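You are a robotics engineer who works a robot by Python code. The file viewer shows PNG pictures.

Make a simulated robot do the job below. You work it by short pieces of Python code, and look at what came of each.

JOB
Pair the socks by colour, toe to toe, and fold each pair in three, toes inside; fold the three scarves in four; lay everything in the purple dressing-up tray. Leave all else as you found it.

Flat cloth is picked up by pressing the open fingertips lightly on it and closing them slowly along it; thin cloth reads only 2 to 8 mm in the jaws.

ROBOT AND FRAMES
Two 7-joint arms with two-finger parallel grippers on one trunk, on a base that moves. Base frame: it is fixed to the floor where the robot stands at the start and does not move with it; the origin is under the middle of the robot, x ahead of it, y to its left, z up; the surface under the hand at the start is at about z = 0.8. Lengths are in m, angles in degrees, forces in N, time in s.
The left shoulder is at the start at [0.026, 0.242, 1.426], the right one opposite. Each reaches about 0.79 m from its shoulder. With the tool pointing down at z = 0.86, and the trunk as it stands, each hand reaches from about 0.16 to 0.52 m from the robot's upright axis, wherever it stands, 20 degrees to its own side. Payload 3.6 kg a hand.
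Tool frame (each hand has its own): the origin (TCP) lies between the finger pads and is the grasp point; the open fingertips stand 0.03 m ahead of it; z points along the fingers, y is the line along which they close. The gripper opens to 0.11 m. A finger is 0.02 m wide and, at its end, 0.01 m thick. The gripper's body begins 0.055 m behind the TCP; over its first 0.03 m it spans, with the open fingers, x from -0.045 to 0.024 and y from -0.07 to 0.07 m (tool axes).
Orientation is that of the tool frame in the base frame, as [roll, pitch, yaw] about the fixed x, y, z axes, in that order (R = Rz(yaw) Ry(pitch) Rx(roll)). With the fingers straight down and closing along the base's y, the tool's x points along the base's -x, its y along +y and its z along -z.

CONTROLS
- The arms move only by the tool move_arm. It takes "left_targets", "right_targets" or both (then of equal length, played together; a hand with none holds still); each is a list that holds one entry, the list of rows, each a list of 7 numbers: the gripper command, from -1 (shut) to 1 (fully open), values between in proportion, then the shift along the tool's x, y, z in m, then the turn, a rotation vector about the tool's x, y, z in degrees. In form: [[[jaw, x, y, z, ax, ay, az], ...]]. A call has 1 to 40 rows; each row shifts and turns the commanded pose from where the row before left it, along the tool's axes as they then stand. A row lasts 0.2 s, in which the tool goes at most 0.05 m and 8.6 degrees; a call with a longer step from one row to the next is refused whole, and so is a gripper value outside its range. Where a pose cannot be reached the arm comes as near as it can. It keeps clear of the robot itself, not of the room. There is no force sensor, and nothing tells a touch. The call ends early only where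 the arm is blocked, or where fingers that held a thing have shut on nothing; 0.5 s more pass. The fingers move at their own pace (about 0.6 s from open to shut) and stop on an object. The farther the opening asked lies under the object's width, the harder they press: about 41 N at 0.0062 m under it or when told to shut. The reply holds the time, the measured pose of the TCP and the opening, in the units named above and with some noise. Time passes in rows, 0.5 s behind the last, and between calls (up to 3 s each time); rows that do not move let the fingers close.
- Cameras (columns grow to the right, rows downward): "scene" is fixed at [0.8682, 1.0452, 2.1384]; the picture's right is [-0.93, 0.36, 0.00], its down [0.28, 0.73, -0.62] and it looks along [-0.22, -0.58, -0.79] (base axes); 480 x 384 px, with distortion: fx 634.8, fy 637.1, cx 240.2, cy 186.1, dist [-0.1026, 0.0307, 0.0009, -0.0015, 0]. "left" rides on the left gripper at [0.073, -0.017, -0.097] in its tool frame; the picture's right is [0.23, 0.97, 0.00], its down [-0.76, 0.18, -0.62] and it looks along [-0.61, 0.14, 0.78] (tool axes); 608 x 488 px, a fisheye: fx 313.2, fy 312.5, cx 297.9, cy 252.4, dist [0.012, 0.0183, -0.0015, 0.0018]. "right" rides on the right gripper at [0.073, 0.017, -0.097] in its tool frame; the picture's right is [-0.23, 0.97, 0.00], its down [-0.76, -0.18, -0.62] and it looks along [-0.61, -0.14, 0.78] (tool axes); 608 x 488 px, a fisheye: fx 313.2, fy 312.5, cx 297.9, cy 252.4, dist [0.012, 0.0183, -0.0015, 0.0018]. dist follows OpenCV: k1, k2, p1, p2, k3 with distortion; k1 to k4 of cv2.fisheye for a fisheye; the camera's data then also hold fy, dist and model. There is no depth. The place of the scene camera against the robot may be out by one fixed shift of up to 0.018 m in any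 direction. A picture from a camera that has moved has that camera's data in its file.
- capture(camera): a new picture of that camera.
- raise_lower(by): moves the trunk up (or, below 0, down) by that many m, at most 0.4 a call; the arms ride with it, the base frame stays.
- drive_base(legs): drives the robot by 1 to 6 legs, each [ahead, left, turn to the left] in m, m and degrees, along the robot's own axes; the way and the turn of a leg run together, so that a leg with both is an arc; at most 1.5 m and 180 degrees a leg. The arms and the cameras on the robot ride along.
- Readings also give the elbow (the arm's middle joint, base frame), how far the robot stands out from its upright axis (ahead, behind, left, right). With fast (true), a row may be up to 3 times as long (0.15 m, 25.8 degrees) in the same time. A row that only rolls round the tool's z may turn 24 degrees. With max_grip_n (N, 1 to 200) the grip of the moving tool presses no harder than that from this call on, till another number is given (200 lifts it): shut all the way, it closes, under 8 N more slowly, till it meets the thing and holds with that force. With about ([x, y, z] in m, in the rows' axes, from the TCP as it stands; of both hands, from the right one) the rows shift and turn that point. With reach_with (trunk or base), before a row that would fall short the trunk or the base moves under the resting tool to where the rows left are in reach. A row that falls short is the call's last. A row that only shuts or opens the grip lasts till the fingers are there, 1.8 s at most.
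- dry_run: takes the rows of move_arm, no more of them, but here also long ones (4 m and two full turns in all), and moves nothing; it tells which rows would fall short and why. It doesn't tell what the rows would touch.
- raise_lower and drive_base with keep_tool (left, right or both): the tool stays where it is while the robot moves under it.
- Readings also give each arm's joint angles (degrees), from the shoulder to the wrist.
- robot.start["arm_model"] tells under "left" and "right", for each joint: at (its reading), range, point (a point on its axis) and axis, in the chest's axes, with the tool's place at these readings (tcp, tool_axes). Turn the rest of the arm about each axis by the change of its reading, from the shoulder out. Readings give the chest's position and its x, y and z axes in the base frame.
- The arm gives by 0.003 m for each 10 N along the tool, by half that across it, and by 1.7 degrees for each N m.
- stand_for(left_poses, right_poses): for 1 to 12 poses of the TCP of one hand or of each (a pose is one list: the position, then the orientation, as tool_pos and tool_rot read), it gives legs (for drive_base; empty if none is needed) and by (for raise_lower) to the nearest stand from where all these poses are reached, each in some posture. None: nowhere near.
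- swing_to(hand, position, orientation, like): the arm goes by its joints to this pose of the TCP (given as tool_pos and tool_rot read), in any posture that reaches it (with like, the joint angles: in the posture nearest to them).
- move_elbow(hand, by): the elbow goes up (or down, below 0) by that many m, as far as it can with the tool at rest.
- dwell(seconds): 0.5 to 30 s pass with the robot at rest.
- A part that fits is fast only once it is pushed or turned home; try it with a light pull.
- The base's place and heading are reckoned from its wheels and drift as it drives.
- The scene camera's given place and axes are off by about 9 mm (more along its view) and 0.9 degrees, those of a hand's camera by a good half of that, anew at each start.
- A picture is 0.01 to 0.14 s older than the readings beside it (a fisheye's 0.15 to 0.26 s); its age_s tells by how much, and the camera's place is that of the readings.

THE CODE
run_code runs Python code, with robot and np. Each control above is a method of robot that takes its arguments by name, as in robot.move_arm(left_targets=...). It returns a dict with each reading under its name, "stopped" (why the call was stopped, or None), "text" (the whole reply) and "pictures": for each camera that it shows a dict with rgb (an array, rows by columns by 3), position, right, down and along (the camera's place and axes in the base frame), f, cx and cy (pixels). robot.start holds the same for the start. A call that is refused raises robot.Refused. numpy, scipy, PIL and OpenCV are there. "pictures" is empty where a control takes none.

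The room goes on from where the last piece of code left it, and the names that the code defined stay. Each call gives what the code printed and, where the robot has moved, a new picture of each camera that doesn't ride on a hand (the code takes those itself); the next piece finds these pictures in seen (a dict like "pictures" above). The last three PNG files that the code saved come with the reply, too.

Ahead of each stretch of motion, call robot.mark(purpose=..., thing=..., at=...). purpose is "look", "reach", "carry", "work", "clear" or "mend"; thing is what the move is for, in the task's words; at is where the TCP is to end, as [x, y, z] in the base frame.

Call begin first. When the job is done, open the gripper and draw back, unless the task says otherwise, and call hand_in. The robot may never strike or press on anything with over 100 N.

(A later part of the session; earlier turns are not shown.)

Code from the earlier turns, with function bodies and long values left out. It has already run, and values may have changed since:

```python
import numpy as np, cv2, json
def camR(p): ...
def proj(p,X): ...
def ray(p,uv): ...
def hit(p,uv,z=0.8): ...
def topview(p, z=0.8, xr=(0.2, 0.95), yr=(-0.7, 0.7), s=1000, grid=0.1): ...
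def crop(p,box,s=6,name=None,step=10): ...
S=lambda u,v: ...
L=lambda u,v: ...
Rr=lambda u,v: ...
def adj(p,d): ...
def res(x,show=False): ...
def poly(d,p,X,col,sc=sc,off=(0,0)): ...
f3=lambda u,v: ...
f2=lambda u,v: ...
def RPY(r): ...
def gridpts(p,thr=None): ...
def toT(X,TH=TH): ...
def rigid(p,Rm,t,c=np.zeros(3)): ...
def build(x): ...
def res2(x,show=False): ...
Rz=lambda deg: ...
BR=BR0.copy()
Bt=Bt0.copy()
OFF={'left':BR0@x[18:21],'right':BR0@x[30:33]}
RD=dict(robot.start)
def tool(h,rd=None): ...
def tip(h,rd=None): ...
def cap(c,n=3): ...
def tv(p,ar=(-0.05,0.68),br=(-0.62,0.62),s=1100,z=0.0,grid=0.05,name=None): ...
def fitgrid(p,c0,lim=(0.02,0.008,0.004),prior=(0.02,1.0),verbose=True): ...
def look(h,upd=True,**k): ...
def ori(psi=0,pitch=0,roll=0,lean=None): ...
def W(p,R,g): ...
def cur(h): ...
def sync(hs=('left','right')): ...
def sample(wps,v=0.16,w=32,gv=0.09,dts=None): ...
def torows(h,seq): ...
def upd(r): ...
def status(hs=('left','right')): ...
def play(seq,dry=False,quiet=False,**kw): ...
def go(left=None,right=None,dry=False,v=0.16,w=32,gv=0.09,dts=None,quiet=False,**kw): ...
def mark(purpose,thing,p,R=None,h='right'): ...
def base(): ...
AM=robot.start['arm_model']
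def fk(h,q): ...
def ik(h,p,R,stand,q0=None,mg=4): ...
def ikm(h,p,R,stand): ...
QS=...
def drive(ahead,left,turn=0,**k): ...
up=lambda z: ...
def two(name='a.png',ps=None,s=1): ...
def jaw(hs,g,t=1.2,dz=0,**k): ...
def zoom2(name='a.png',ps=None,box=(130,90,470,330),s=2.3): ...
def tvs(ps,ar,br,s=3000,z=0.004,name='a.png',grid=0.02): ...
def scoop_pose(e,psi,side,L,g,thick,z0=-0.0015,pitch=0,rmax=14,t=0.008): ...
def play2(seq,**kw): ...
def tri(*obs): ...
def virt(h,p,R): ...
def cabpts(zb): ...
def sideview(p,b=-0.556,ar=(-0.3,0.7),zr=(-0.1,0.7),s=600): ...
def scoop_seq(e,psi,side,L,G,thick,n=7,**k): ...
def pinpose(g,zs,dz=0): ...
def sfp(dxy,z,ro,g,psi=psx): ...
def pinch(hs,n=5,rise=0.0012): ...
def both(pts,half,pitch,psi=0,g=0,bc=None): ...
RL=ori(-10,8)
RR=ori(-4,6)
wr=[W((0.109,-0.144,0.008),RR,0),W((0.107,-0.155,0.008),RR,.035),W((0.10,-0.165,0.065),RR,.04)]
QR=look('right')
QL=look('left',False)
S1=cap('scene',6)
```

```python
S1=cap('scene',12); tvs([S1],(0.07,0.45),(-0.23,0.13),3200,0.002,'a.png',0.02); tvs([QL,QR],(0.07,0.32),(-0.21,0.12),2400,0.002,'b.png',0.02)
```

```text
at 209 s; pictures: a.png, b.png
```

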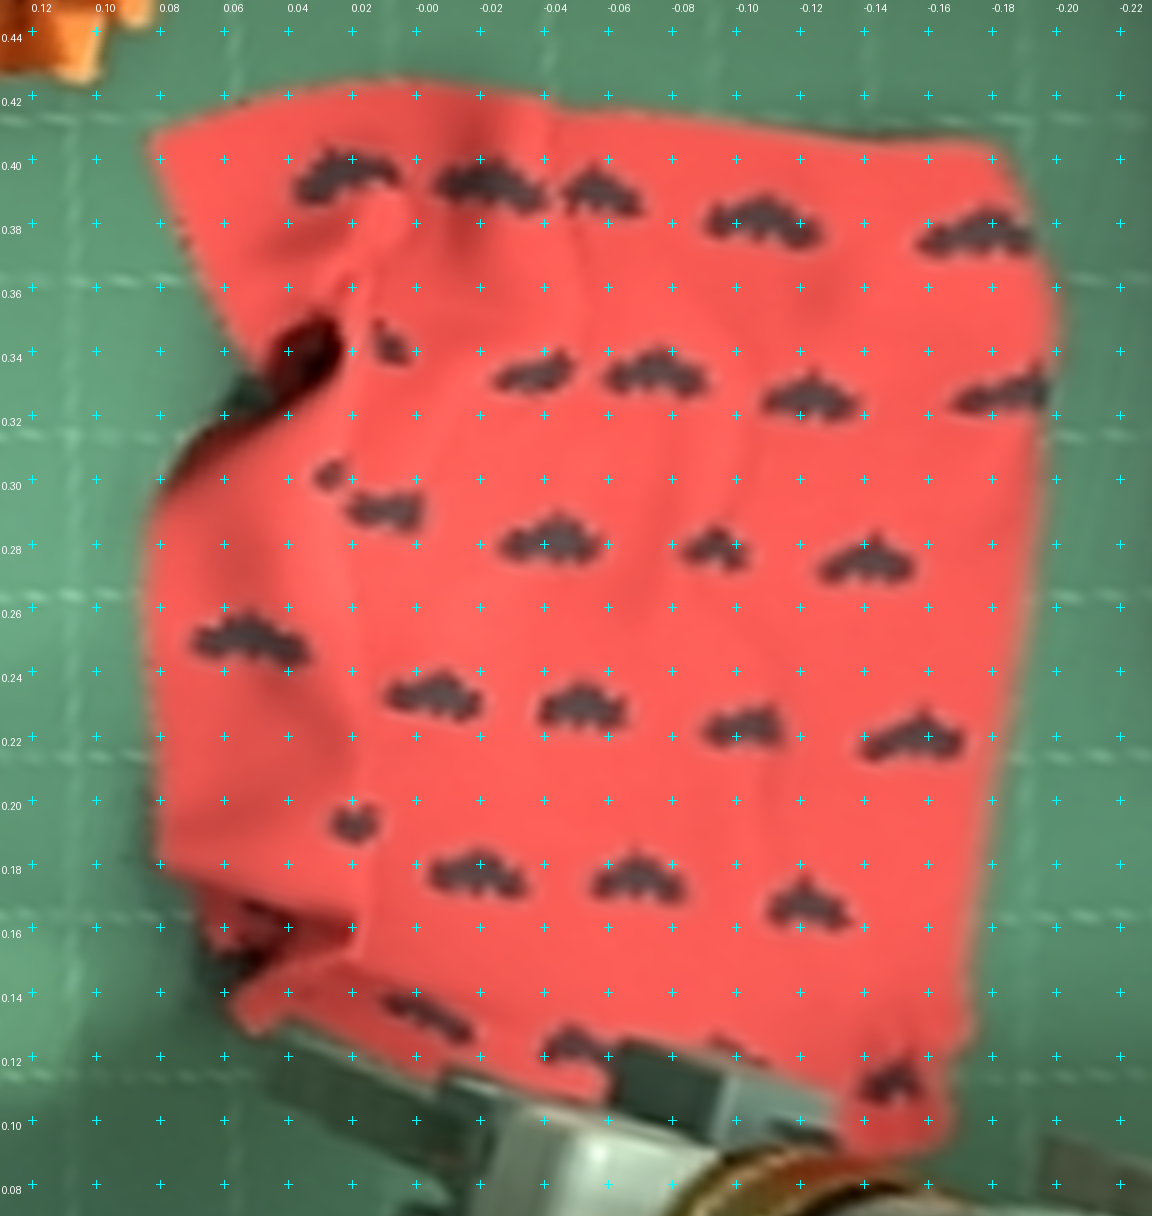

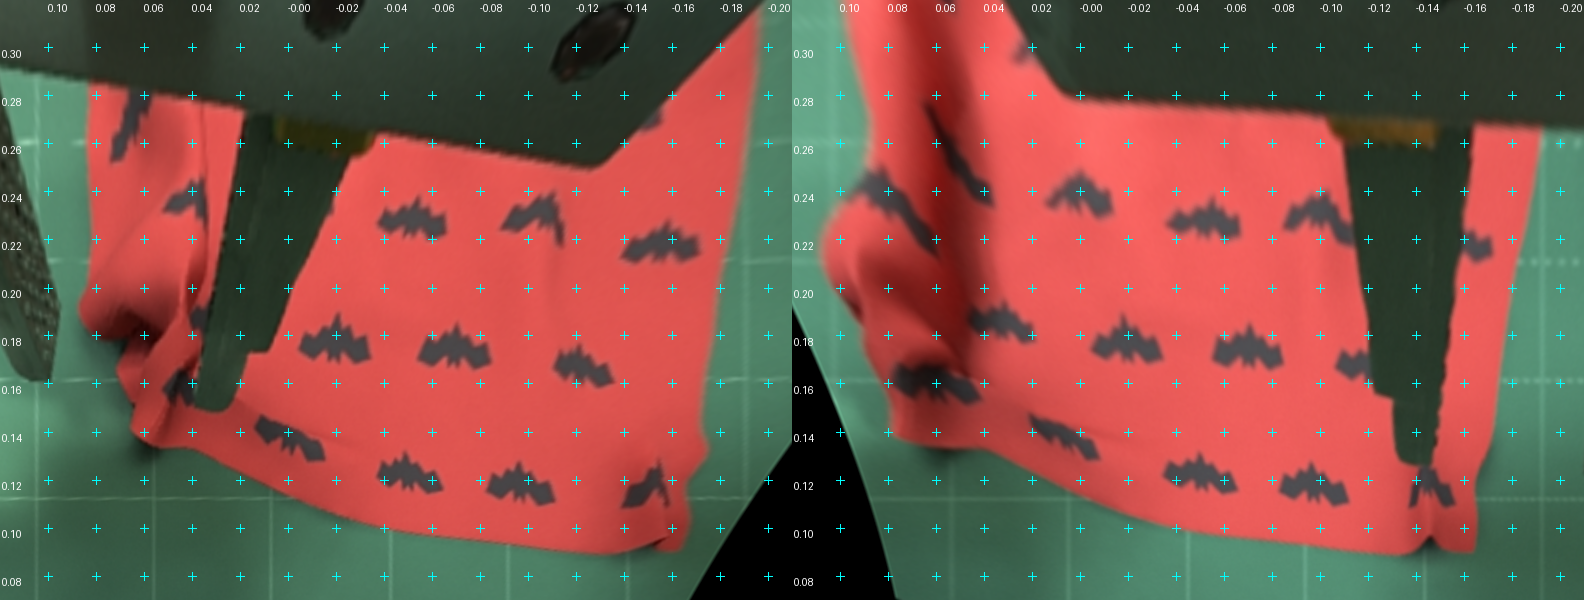

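```python
crop(S1,(205,140,245,180),25,'a.png',5)
print(tri((QL,(308,198)),(S1,(227,163))), tri((QL,(303,168)),(S1,(234.5,158.5))),tri((QL,(303,168)),(S1,(232,160.5))),tri((QL,(326,223)),(S1,(218.5,169.5))))
print(hit(QL,[(299,180),(308,198),(298,212),(290,201)],0.003).round(4))
print(hit(QR,[(278,134),(291,175),(300,130)],0.003).round(4))
```

```text
(array([0.1564, 0.0726, 0.0158]), np.float64(0.001)) (array([0.1328, 0.0665, 0.0189]), np.float64(0.0008)) (array([0.1387, 0.066 , 0.0106]), np.float64(0.0019)) (array([0.1822, 0.0871, 0.012 ]), np.float64(0.0002))
[[0.1516 0.0653 0.003 ]
 [0.1668 0.0727 0.003 ]
 [0.1805 0.0661 0.003 ]
 [0.1705 0.0597 0.003 ]]
[[ 0.0894 -0.1636  0.003 ]
 [ 0.1194 -0.1648  0.003 ]
 [ 0.0908 -0.1504  0.003 ]]
at 209 s; pictures: a.png
```

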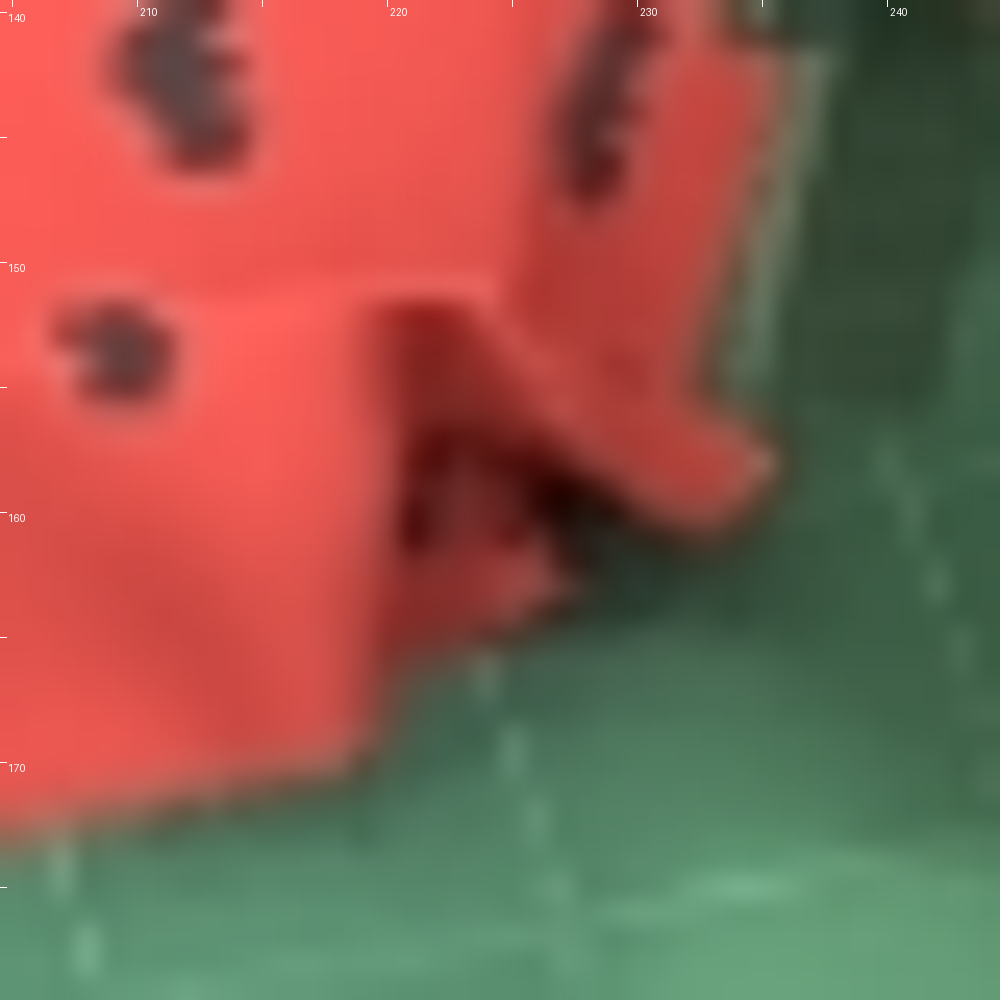

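```python
OFF['left']+=[-0.0005,0.001,0.002]; sync()
RL=ori(0,2,4); RR=ori(-4,4); gR=np.array([0.103,-0.145,0.0015])
fl=lambda a,b,z:W(np.array([a,b,z])+RL[:,1]*0.015,RL,.03)     # by the inner edge of the -y finger
wl=[fl(0.158,0.077,0.03),fl(0.158,0.076,0.0012)]; wr=[W(gR+up(.025),RR,.03),W(gR,RR,.03)]
r=go(wl,wr,dry=True)
mark('mend','tucked corner of the red scarf',wl[1][0],RL,'left')
go(wl,wr,v=[.09,.05]); QL=cap('left'); pinch(['right']); QR=cap('right'); zoom2('b.png')
```

```text
5 rows: every row is in reach
t 211.1 rows 8
left tip [0.1581 0.0907 0.0045] err mm [ 0.1 -0.2  2.2] rot [ 0.2 -0.2  0.2] gap 0.0296 elbow [0.06 0.35 0.24] q [40.4, 26.0, -77.2, 107.5, 75.6, -115.0, 112.7]
right tip [ 0.1025 -0.1455  0.0038] err mm [-0.5 -0.5  2.3] rot [ 0.3 -0.1 -0.2] gap 0.0296 elbow [ 0.15 -0.38  0.37] q [76.7, 31.0, -129.2, 122.7, -159.0, 75.6, -86.3]
t 213.1
right tip [ 0.1021 -0.1445  0.0037] err mm [0.6 0.4 1. ] rot [ 0.2  0.2 -0.1] gap 0.0019 elbow [ 0.15 -0.38  0.37] q [76.6, 31.1, -129.0, 122.8, -158.7, 75.4, -86.3]
at 213 s; pictures: scene, b.png
```

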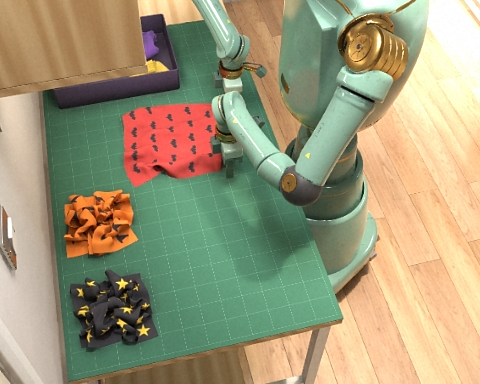

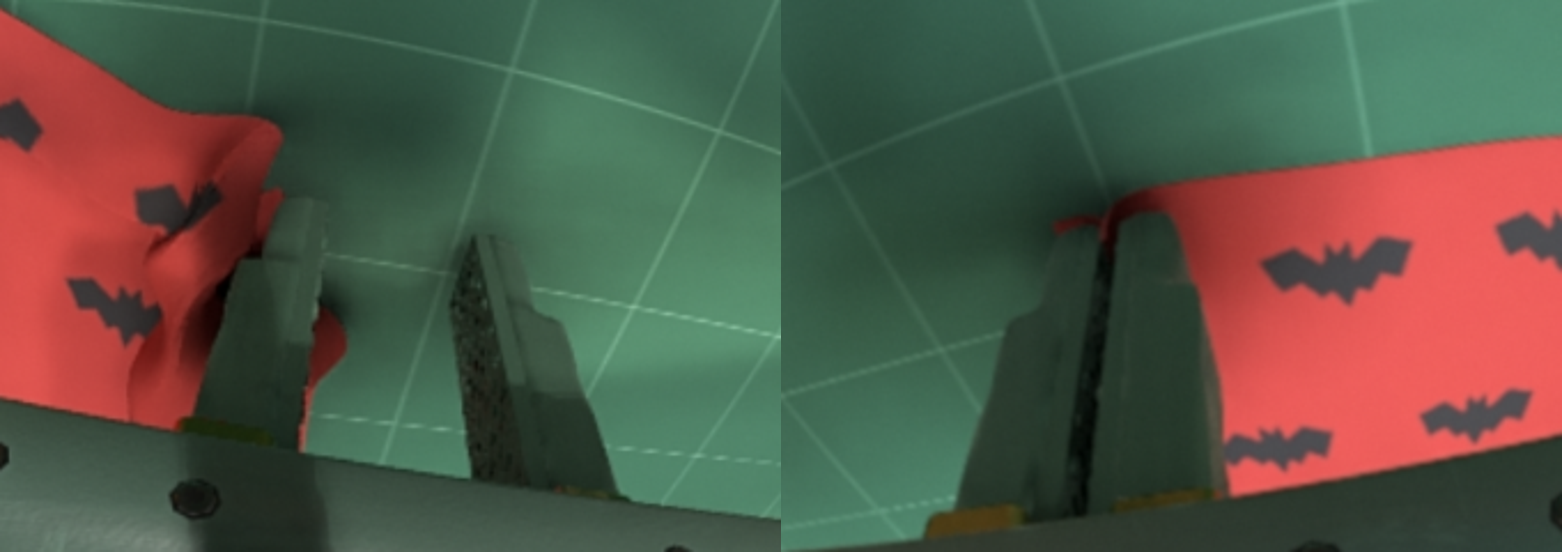

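```python
print(status())
QL=look('left',upd=False); QR=look('right',upd=False)
two()
S=cap('scene',3)
tvs([S],(0.0,0.65),(-0.58,0.58),900,0.0,'top.png',True)
```

```text
left tip [0.1581 0.0907 0.0043] err mm [ 0.2 -0.2  2.1] rot [ 0.4 -0.1  0.2] gap 0.0296 elbow [0.06 0.36 0.24] q [40.4, 26.0, -77.1, 107.6, 75.7, -114.9, 112.7]
right tip [ 0.1021 -0.1445  0.0037] err mm [0.6 0.4 1. ] rot [ 0.2  0.2 -0.1] gap 0.0019 elbow [ 0.15 -0.38  0.37] q [76.6, 31.1, -129.0, 122.8, -158.7, 75.4, -86.3]
None
left grid n [1336 1790] dt mm [-0.6 -0.1  0.9] +- [0.  0.  0.1] rot [ 0.23 -0.2   0.04] inl 0.87
right grid n [1304 1461] dt mm [0.2 0.3 0. ] +- [0. 0. 0.] rot [0.07 0.15 0.32] inl 0.91
at 213 s; pictures: a.png, top.png
```

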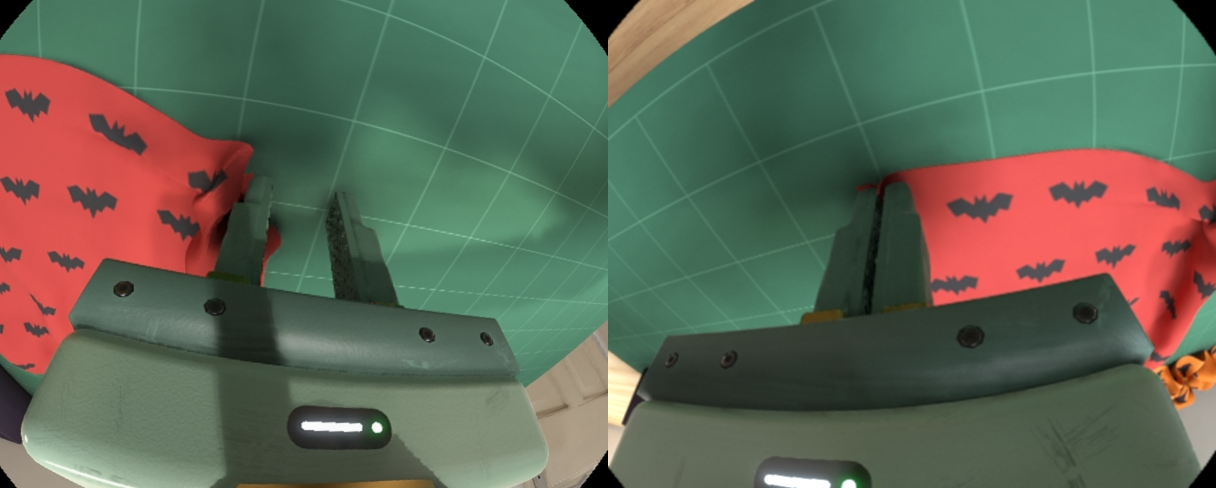

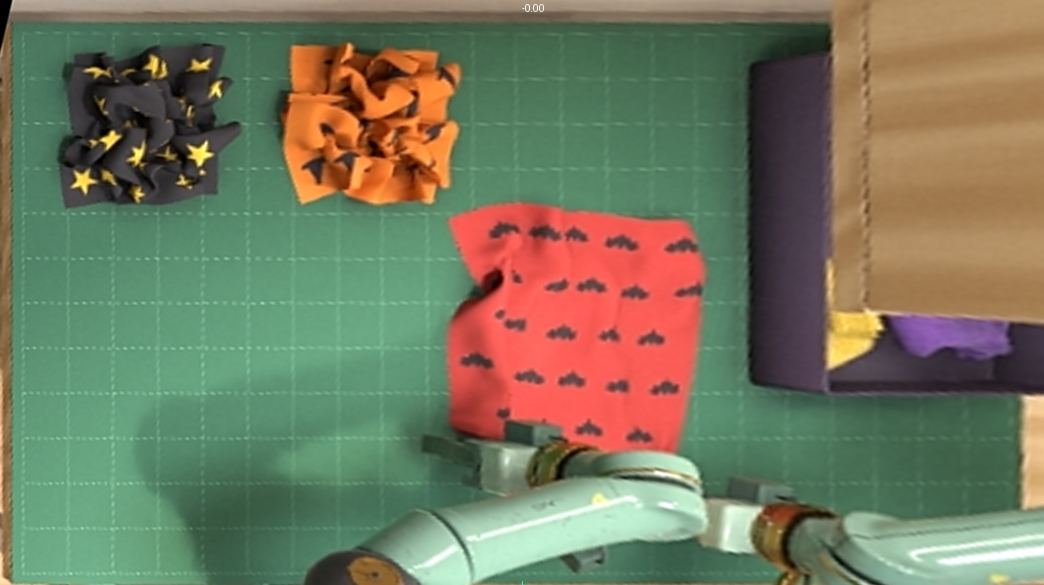

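```python
zoom2('a.png',[QL],(150,100,400,320),4)
```

```text
at 213 s; pictures: a.png
```

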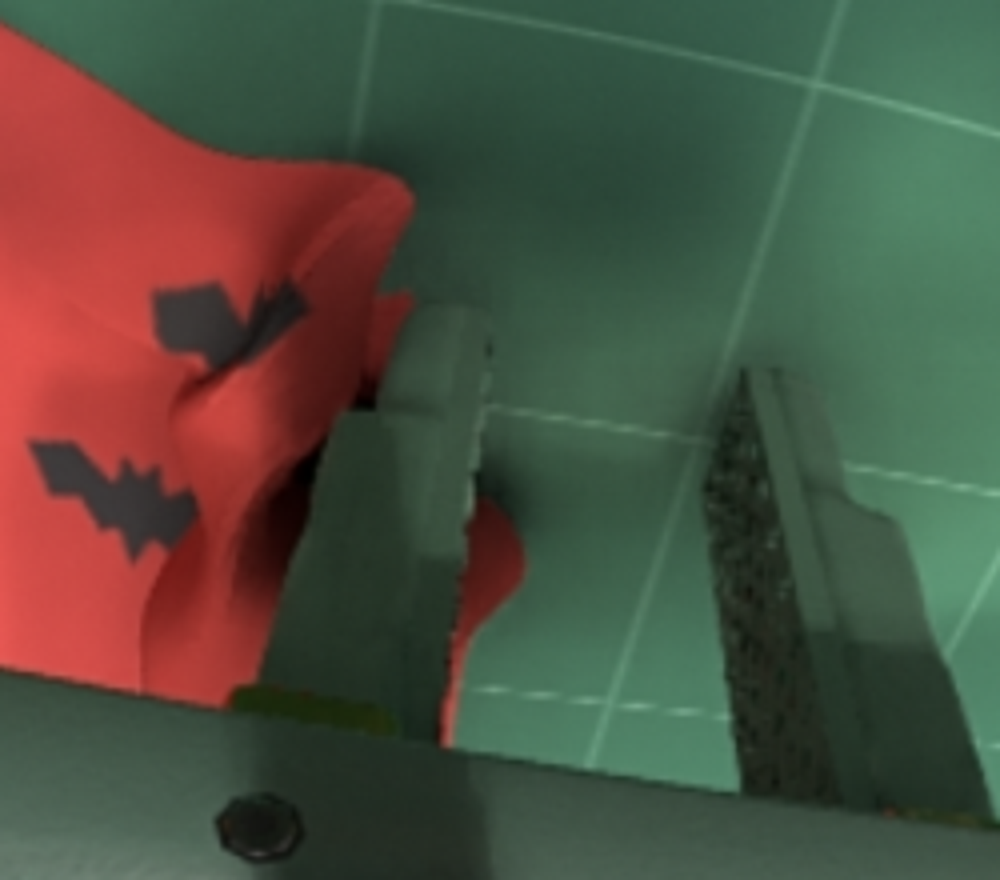

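```python
w=fl(0.137,0.122,0.0012)
mark('work','red scarf (draw out the tucked corner)',w[0],w[1],'left')
go([w],None,v=0.06)
QL=look('left',upd=False); QR=look('right',upd=False)
two()
zoom2('b.png',[QL],(100,80,400,320),3.4)
```

```text
t 214.6 rows 6
left tip [0.1368 0.1345 0.004 ] err mm [-0.2 -2.5  1.8] rot [ 0.6 -0.2  0.2] gap 0.03 elbow [0.03 0.4  0.25] q [37.6, 34.9, -76.8, 115.1, 73.3, -111.8, 110.8]
left grid n [1645 1795] dt mm [ 0.7 -3.4  0.8] +- [0. 0. 0.] rot [ 0.19 -0.2   0.06] inl 0.9
right grid n [1260 1451] dt mm [ 0.2  0.4 -0.2] +- [0. 0. 0.] rot [0.09 0.19 0.32] inl 0.91
at 215 s; pictures: scene, a.png, b.png
```

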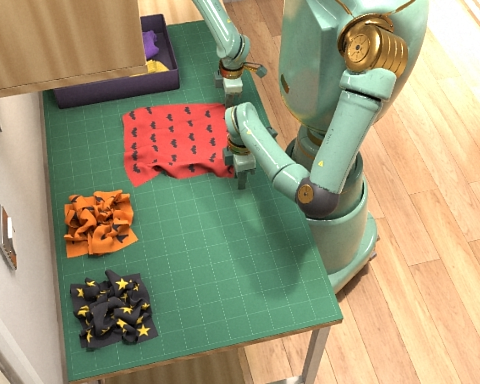

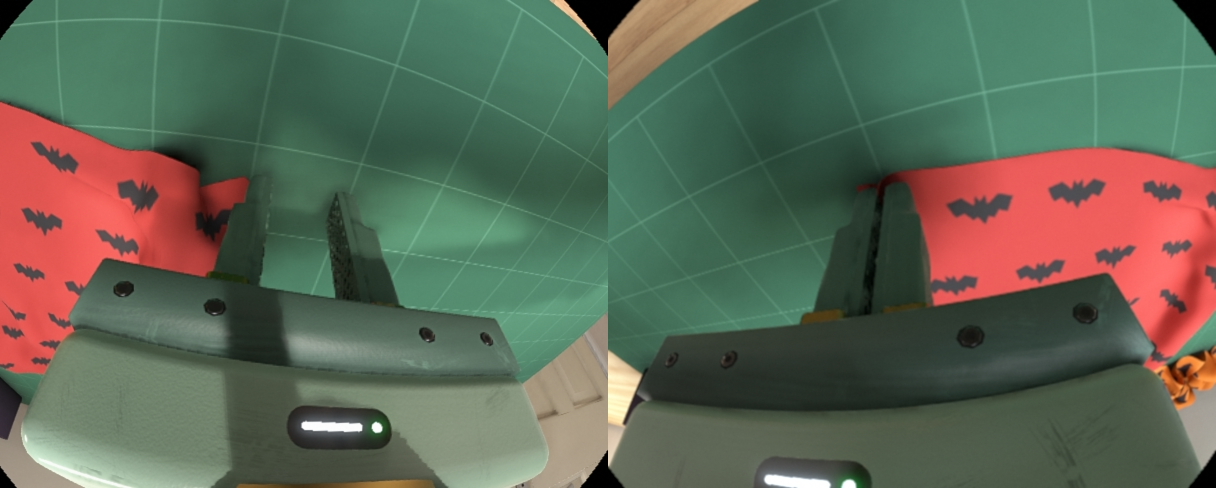

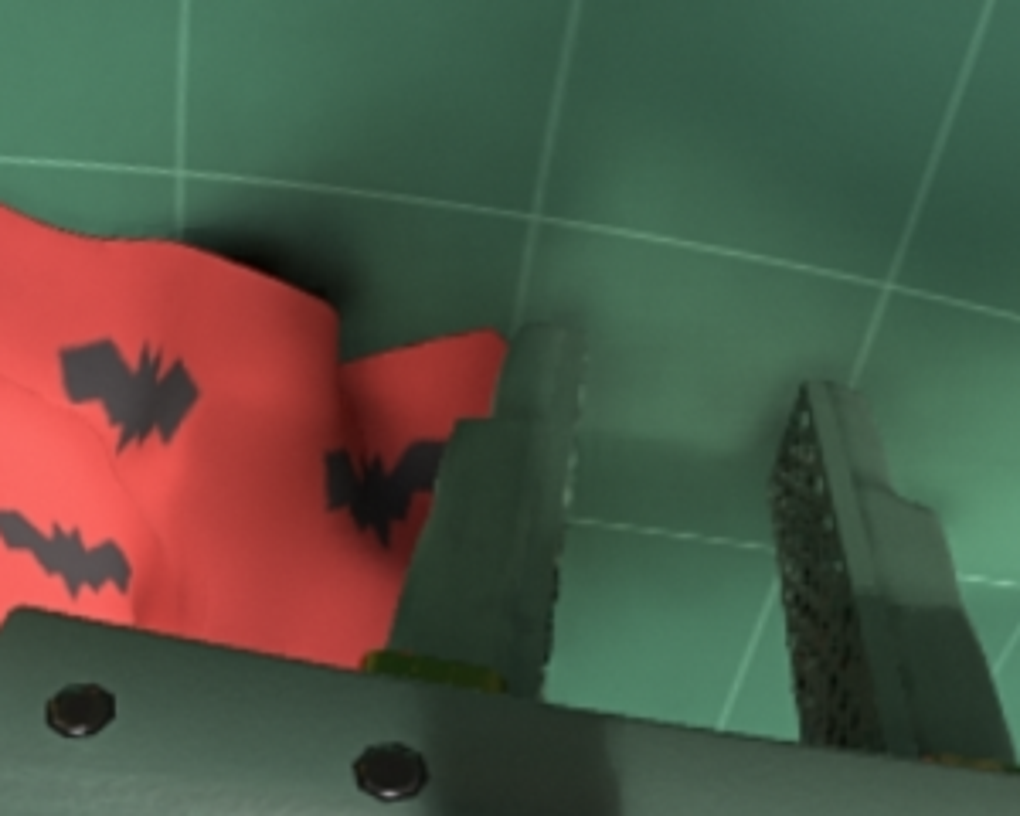

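```python
print(hit(QL,[(247,178.5),(201,186),(199,170)],0.002))
p,R,g=cur('left')
RL=ori(0,2,0)
w=W((0.143,0.095,0.035),RL,0.03)
mark('reach','red scarf (near left corner)',w[0],w[1],'left')
go([W(p+up(0.018),R,g),w],None,v=0.1)
QL=look('left'); 
zoom2('b.png',[QL],(100,80,440,320),3)
tvs([QL],(0.08,0.24),(-0.02,0.16),4500,0.003,'a.png',0.02)
```

```text
[[0.13130671 0.1036243  0.002     ]
 [0.13903512 0.08162758 0.002     ]
 [0.1303159  0.0801442  0.002     ]]
t 216.2 rows 5
left tip [0.143  0.0945 0.0361] err mm [-0.  -0.5  1.1] rot [ 0.1 -0.2 -0.2] gap 0.0298 elbow [0.05 0.38 0.25] q [41.0, 30.5, -76.0, 116.9, 79.2, -116.1, 116.4]
left grid n [1729 1894] dt mm [-0.2  0.1  1.1] +- [0.  0.  0.1] rot [ 0.21 -0.22  0.08] inl 0.92
at 216 s; pictures: scene, b.png, a.png
```

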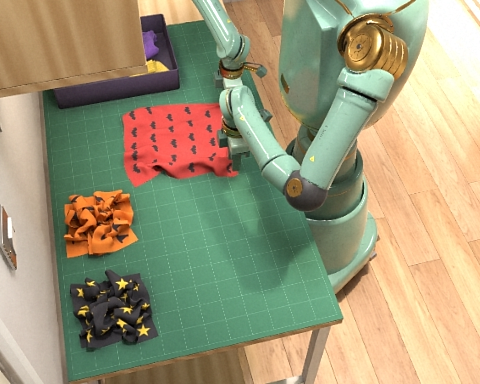

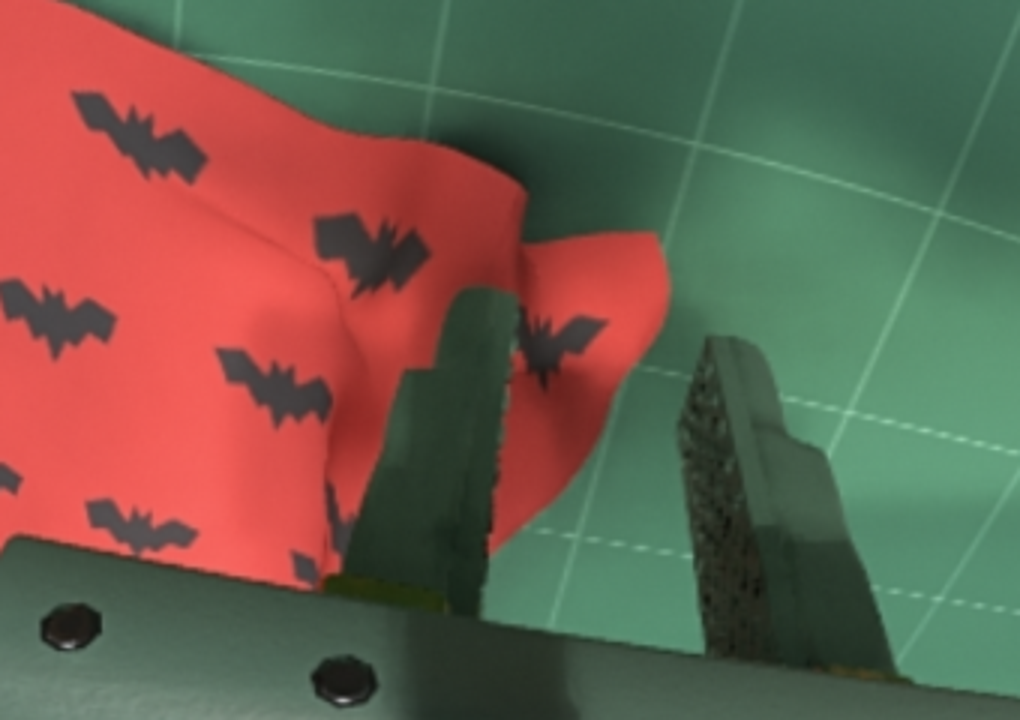

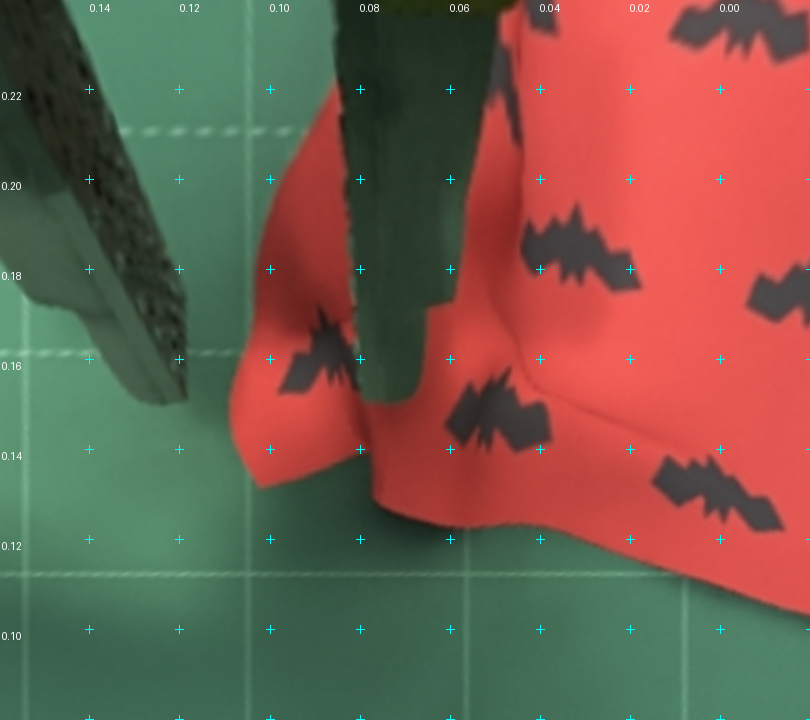

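```python
RL=ori(0,2,0)
w=W((0.148,0.101,0.0003),RL,0.024)
mark('reach','red scarf (near left corner)',w[0],w[1],'left')
go([W((0.148,0.103,0.014),RL,0.024),w],None,v=0.07)
QL=look('left',upd=False); Q0=QL
mark('work','red scarf (pinch the corner)',w[0],w[1],'left')
pinch(['left'])
QL=look('left',upd=False)
zoom2('b.png',[Q0,QL],(180,110,400,320),3)
```

```text
t 217.7 rows 5
left tip [0.1483 0.1011 0.0047] err mm [0.3 0.1 4.4] rot [ 0.2 -0.2 -0.2] gap 0.0222 elbow [0.04 0.38 0.24] q [38.1, 30.6, -75.7, 111.5, 72.7, -108.9, 108.8]
left grid n [1364 1707] dt mm [-0.6 -0.3 -0.2] +- [0. 0. 0.] rot [ 0.3 -0.2  0.1] inl 0.89
t 219.7
left tip [0.1471 0.0988 0.0047] err mm [ 0.6 -2.2  3.2] rot [ 0.4 -0.1 -0.1] gap 0.0017 elbow [0.04 0.38 0.24] q [38.0, 30.4, -75.8, 111.6, 72.8, -109.0, 109.1]
left grid n [1392 1701] dt mm [-0.6 -0.4 -0.3] +- [0. 0. 0.] rot [ 0.25 -0.19  0.07] inl 0.9
at 220 s; pictures: scene, b.png
```

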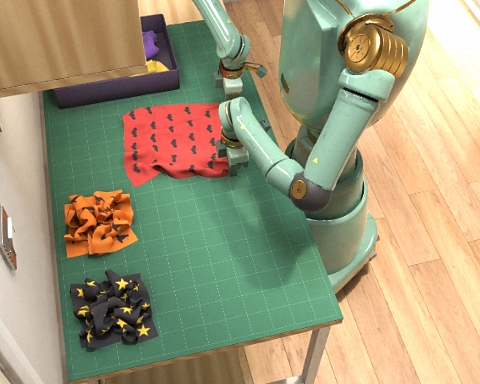

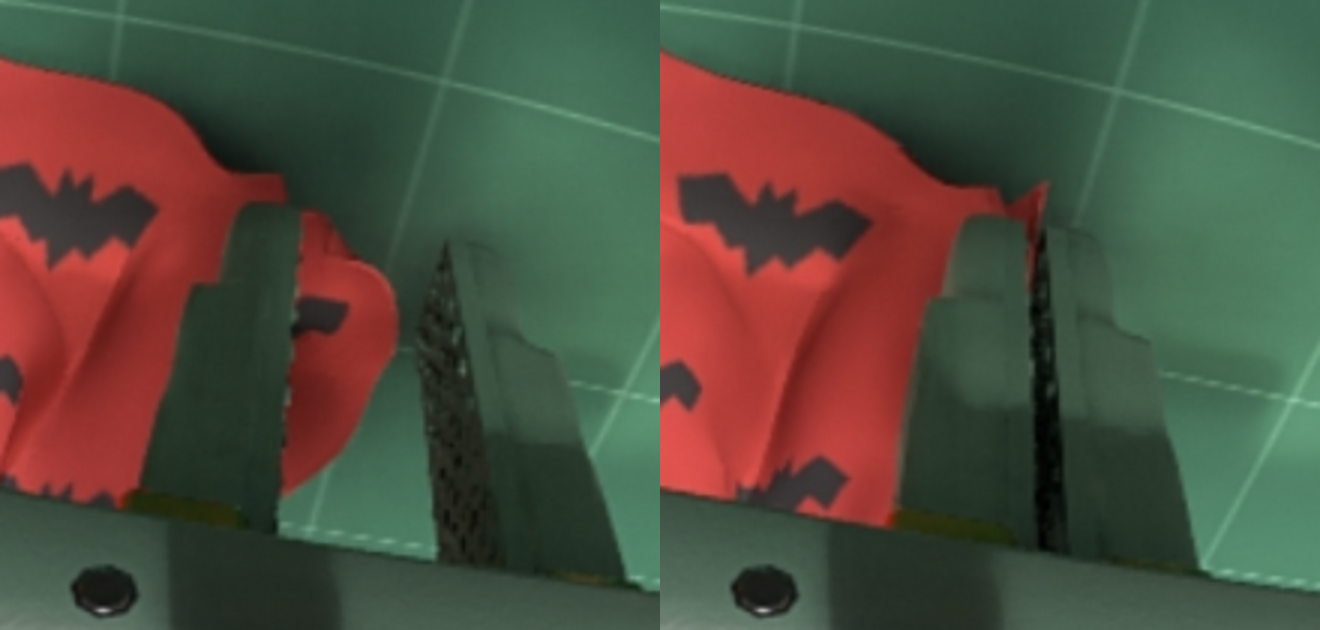

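```python
Lw,Rw=both([(0.135,-0.012,0.035),(0.165,-0.005,0.13)],[0.126,0.132],[6,12],psi=0,g=0)
mark('work','red scarf (lift and spread)',Rw[-1][0],Rw[-1][1],'right')
go(Lw,Rw,v=0.12)
QL=look('left',upd=False); QR=look('right',upd=False)
two(s=1.3)
S=cap('scene',3); crop(S,(100,60,300,220),5,'c.png')
```

```text
t 221.9 rows 8
left tip [0.1651 0.1267 0.131 ] err mm [ 0.1 -0.3  1. ] rot [ 0.1 -0.  -0.1] gap 0.0017 elbow [0.07 0.41 0.3 ] q [50.0, 37.9, -73.4, 133.1, 88.8, -127.2, 128.0]
right tip [ 0.1649 -0.1368  0.1305] err mm [-0.1  0.2  0.5] rot [ 0.2 -0.1  0.1] gap 0.0019 elbow [ 0.16 -0.39  0.47] q [96.9, 33.4, -123.8, 134.4, -148.8, 82.8, -93.2]
left grid n [2202 2597] dt mm [-0.2  0.4 -0.6] +- [0.1 0.1 0.1] rot [ 0.12 -0.27  0.15] inl 0.95
right grid n [1596 1784] dt mm [-1.4 -0.4 -0.1] +- [0.1 0.1 0. ] rot [ 0.   -0.1   0.33] inl 0.96
at 222 s; pictures: scene, a.png, c.png
```

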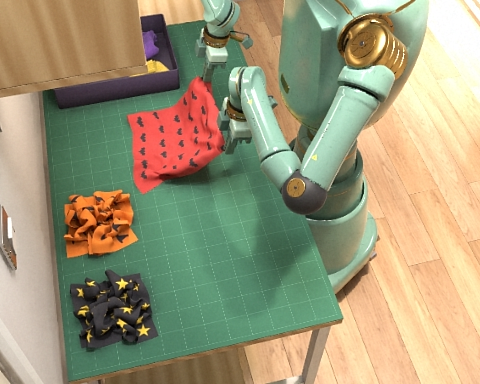

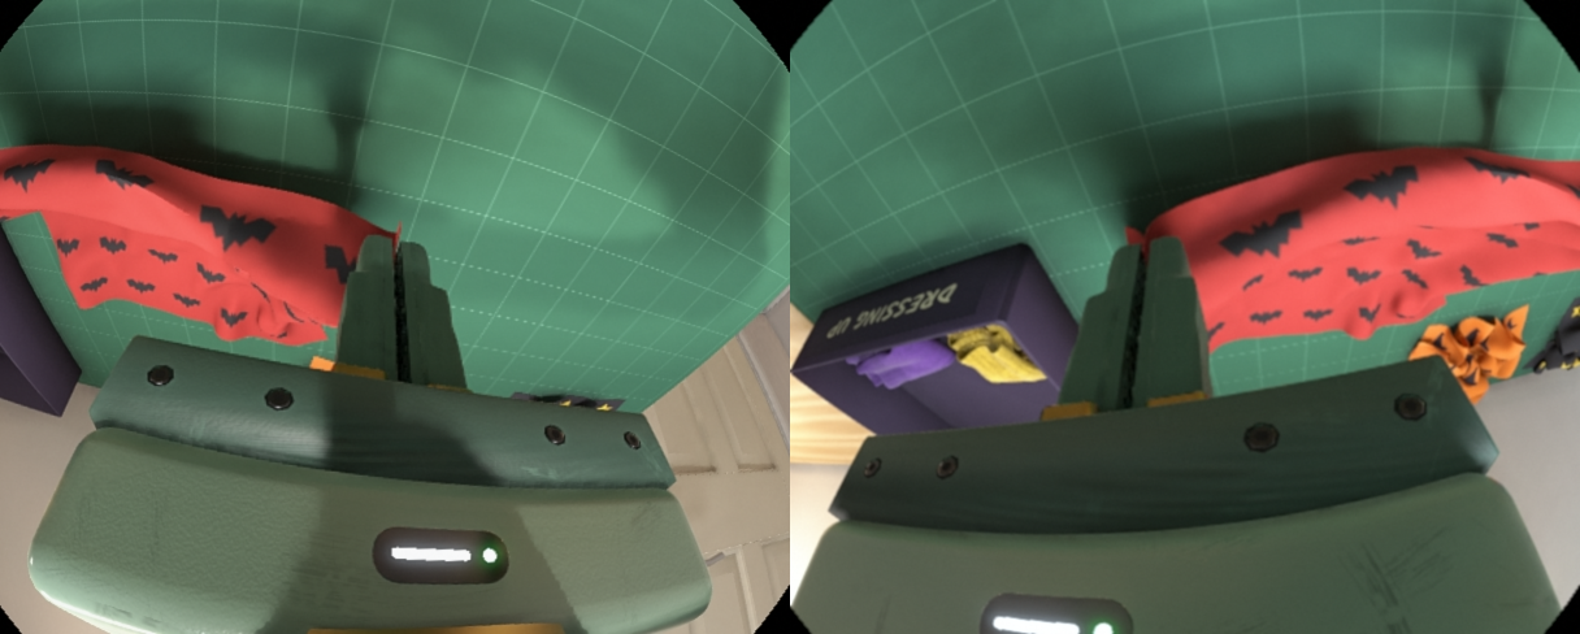

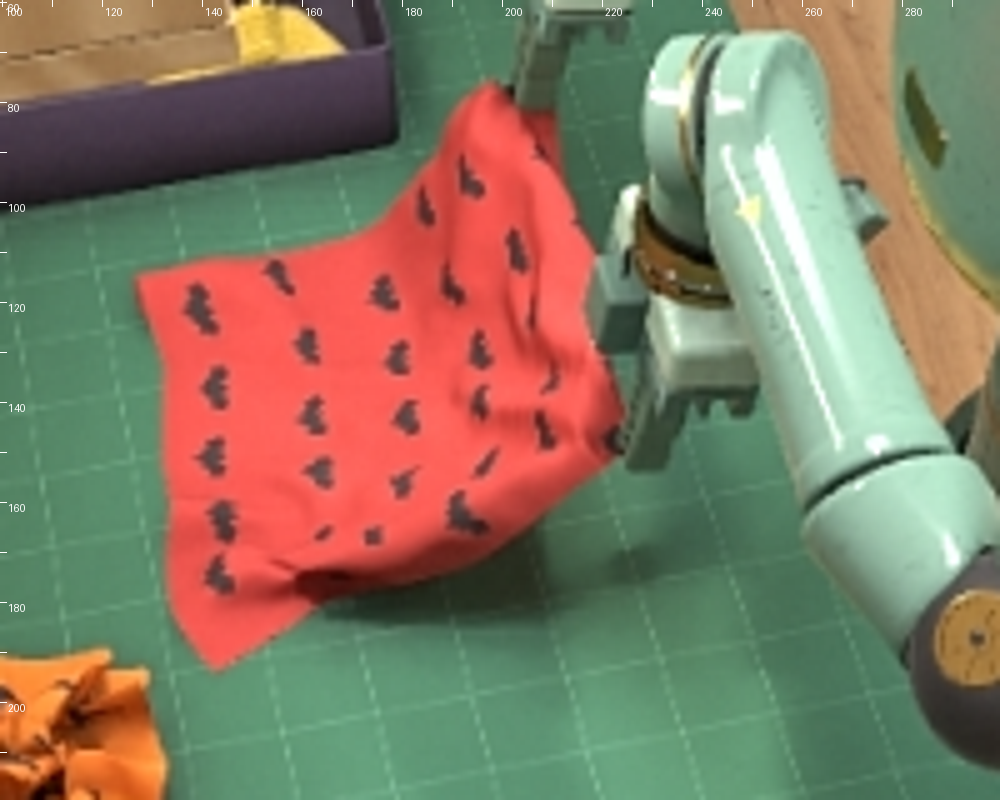

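```python
def mid_poses(c,th,g,hw=0.079,L=0.016,thick=0.0026,pl=0,pr=0,rmax=14):
    d=np.array([np.cos(np.radians(th)),np.sin(np.radians(th))]); c=np.array(c)
    return (scoop_pose(c+hw*d,-90+th,-1,L,g,thick,z0=-0.0005,pitch=pl,rmax=rmax),scoop_pose(c-hw*d,-90+th,+1,L,g,thick,z0=-0.0005,pitch=pr,rmax=rmax))
def dry(Ls,Rs):
    kw={}
    if Ls: kw['left_targets']=[torows('left',Ls)[0]]
    if Rs: kw['right_targets']=[torows('right',Rs)[0]]
    r=robot.dry_run(**kw); return r['text']
for c,th in [((0.21,0.0),0),((0.22,0.0),30),((0.22,0.0),45)]:
    P=[mid_poses(c,th,g) for g in (0.03,0.015,0.001)]
    Ls=[W(P[0][0][0]+up(.05)+[0,.03,0],P[0][0][1],0.03)]+[p[0] for p in P]; Rs=[W(P[0][1][0]+up(.05)-[0,.03,0],P[0][1][1],0.03)]+[p[1] for p in P]
    print(c,th,dry(Ls,Rs))
```

```text
(0.21, 0.0) 0 every row is in reach
(0.22, 0.0) 30 every row is in reach
(0.22, 0.0) 45 every row is in reach
at 222 s; pictures: scene
```

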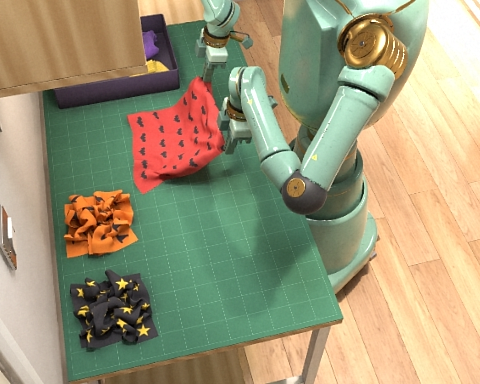

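```python
for hw in (0.075,0.07,0.065,0.06,0.04):
    P=[mid_poses((0.21,0),0,g,hw=hw) for g in (0.03,0.015,0.001)]
    Ls=[W(P[0][0][0]+up(.05)+[0,.03,0],P[0][0][1],0.03)]+[p[0] for p in P]; Rs=[W(P[0][1][0]+up(.05)-[0,.03,0],P[0][1][1],0.03)]+[p[1] for p in P]
    print(hw,dry(Ls,Rs)[:400])
print({k:v for k,v in RD.items() if 'chest' in k or 'stands' in k or 'out' in k})
print(QS)
for h in AM: print(h,AM[h]['range'])
```

```text
0.075 every row is in reach
0.07 every row is in reach
0.065 every row is in reach
0.06 every row is in reach
0.04 every row is in reach
{'stands out': [0.39, 0.32, 0.48, 0.47], 'chest position': [0.1891, 0.0177, 1.2769], 'chest axes': [[0.9891, -0.1239, -0.0791], [0.1243, 0.9922, 0.0], [0.0785, -0.0099, 0.9969]], "left joints allow a turn about the tool's z of": [300.0, -40.0], "right joints allow a turn about the tool's z of": [290.0, -100.0]}
{'left': [[45, 20, -70, 80, 70, -90, 80], [45, 20, -70, 80, -50, 90, -40]], 'right': [[65, 20, -100, 80, -130, 80, -115], [45, 20, -70, 80, 0, -90, 0]]}
left [[-66.0, 170.0], [-23.0, 147.0], [-147.0, 147.0], [2.0, 144.0], [-164.0, 164.0], [-164.0, 164.0], [-172.0, 172.0]]
right [[-66.0, 170.0], [-23.0, 147.0], [-147.0, 147.0], [2.0, 144.0], [-164.0, 164.0], [-164.0, 164.0], [-172.0, 172.0]]
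at 222 s; pictures: scene
```

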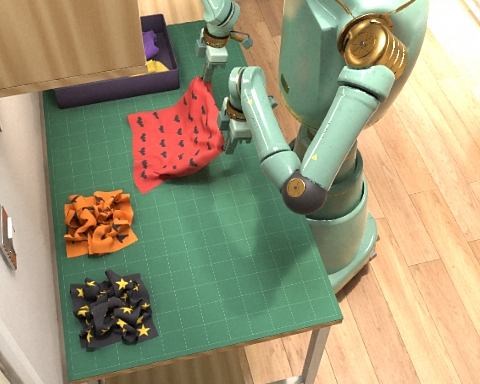

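```python
st=(base()[0][0],base()[0][1],base()[1],0.477)
for a,pi in [(0.10,-25),(0.11,-15),(0.12,-5),(0.12,10),(0.15,10)]:
    Lw,Rw=both([(0.17,0,0.24),(a,0,0.325)],0.138,[5,pi])
    r=go(Lw,Rw,dry=True)
    print(a,pi,ik('left',Lw[-1][0],Lw[-1][1],st)[:3],ik('right',Rw[-1][0],Rw[-1][1],st)[:3])
print(RD['chest position'],Bt,BR)
```

```text
10 rows: every row is in reach
0.1 -25 (array([ 110.,   38., -102.,  120.,  160., -106.,  110.]), 2.4, array([0.11, 0.41, 0.56])) (array([ 105.,   40.,  -97.,  121.,  -91.,  111., -136.]), 0.0, array([ 0.12, -0.42,  0.54]))
9 rows: every row is in reach
0.11 -15 (array([  90.,   39.,  -76.,  125.,  157., -127.,  135.]), 0.0, array([0.12, 0.42, 0.48])) (array([ 109.,   41.,  -97.,  126.,  -95.,  106., -130.]), 0.0, array([ 0.11, -0.42,  0.55]))
9 rows: every row is in reach
0.12 -5 (array([  91.,   39.,  -75.,  130.,  149., -126.,  137.]), 0.0, array([0.12, 0.42, 0.48])) (array([ 112.,   42.,  -98.,  132., -101.,  102., -123.]), 0.0, array([ 0.11, -0.42,  0.56]))
9 rows: left hand would fall short: row 9 (row 9: joint 4 at its end (1 is at the shoulder); short by 0.013 m and 1.0 degrees; the last pose is in reach with the trunk moved by -0.05 m; with reach_with the robot looks for a place from which the rows are in reach)
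right hand would fall short: row 8, 9 (row 8: joint 4 at its end (1 is at the shoulder); short by 0.005 m and 0.0 degrees; the last pose is in reach with the trunk moved by -0.1 m; with reach_with the robot looks for a place from which the rows are in reach)
0.12 10 (array([  89.,   38.,  -71.,  140.,  142., -132.,  149.]), 5.1, array([0.12, 0.41, 0.48])) (array([ 111.,   41.,  -93.,  140., -114.,  106., -114.]), 9.0, array([ 0.11, -0.42,  0.56]))
8 rows: every row is in reach
0.15 10 (array([  90.,   39.,  -74.,  136.,  136., -128.,  140.]), 0.0, array([0.12, 0.42, 0.48])) (array([ 117.,   42., -102.,  137., -112.,   97., -115.]), 0.0, array([ 0.1 , -0.42,  0.58]))
[0.1891, 0.0177, 1.2769] [-0.32009307 -0.04323687 -0.799     ] [[ 0.99100021 -0.13386029  0.        ]
 [ 0.13386029  0.99100021  0.        ]
 [ 0.          0.          1.        ]]
at 222 s; pictures: scene
```

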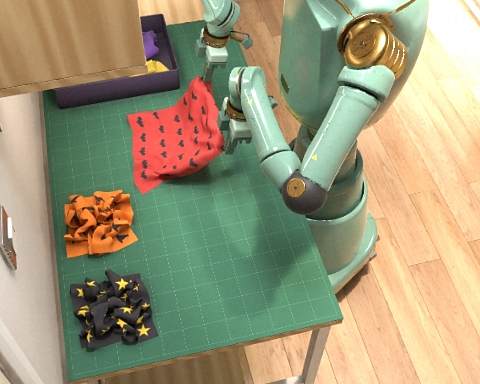

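```python
Lw,Rw=both([(0.16,0,0.235),(0.125,0,0.32)],[0.136,0.138],[3,-10])
mark('work','red scarf (hang it for the first fold)',Rw[-1][0],Rw[-1][1],'right')
go(Lw,Rw,v=0.14)
QL=look('left',upd=False); QR=look('right',upd=False)
two(s=1.3)
S=cap('scene',3); crop(S,(130,20,330,200),5,'c.png')
```

```text
t 224.3 rows 9
left tip [0.1235 0.1372 0.3208] err mm [-1.5 -0.8  0.8] rot [-0.1 -0.1  0.1] gap 0.0017 elbow [0.14 0.42 0.47] q [92.6, 39.9, -74.4, 130.7, 153.5, -127.1, 138.0]
right tip [ 0.1252 -0.1374  0.3203] err mm [0.2 0.6 0.3] rot [-0.   0.1  0.1] gap 0.0019 elbow [ 0.12 -0.42  0.57] q [118.3, 40.6, -102.3, 131.3, -93.9, 97.8, -123.2]
left grid n [2485 2317] dt mm [ 1.1  2.2 -0.2] +- [0.2 0.2 0.1] rot [ 0.36 -0.36  0.11] inl 0.95
right grid n [2465 2305] dt mm [ 0.2 -0.9 -1.2] +- [0.2 0.1 0.1] rot [-0.34 -0.17  0.24] inl 0.89
at 225 s; pictures: scene, a.png, c.png
```

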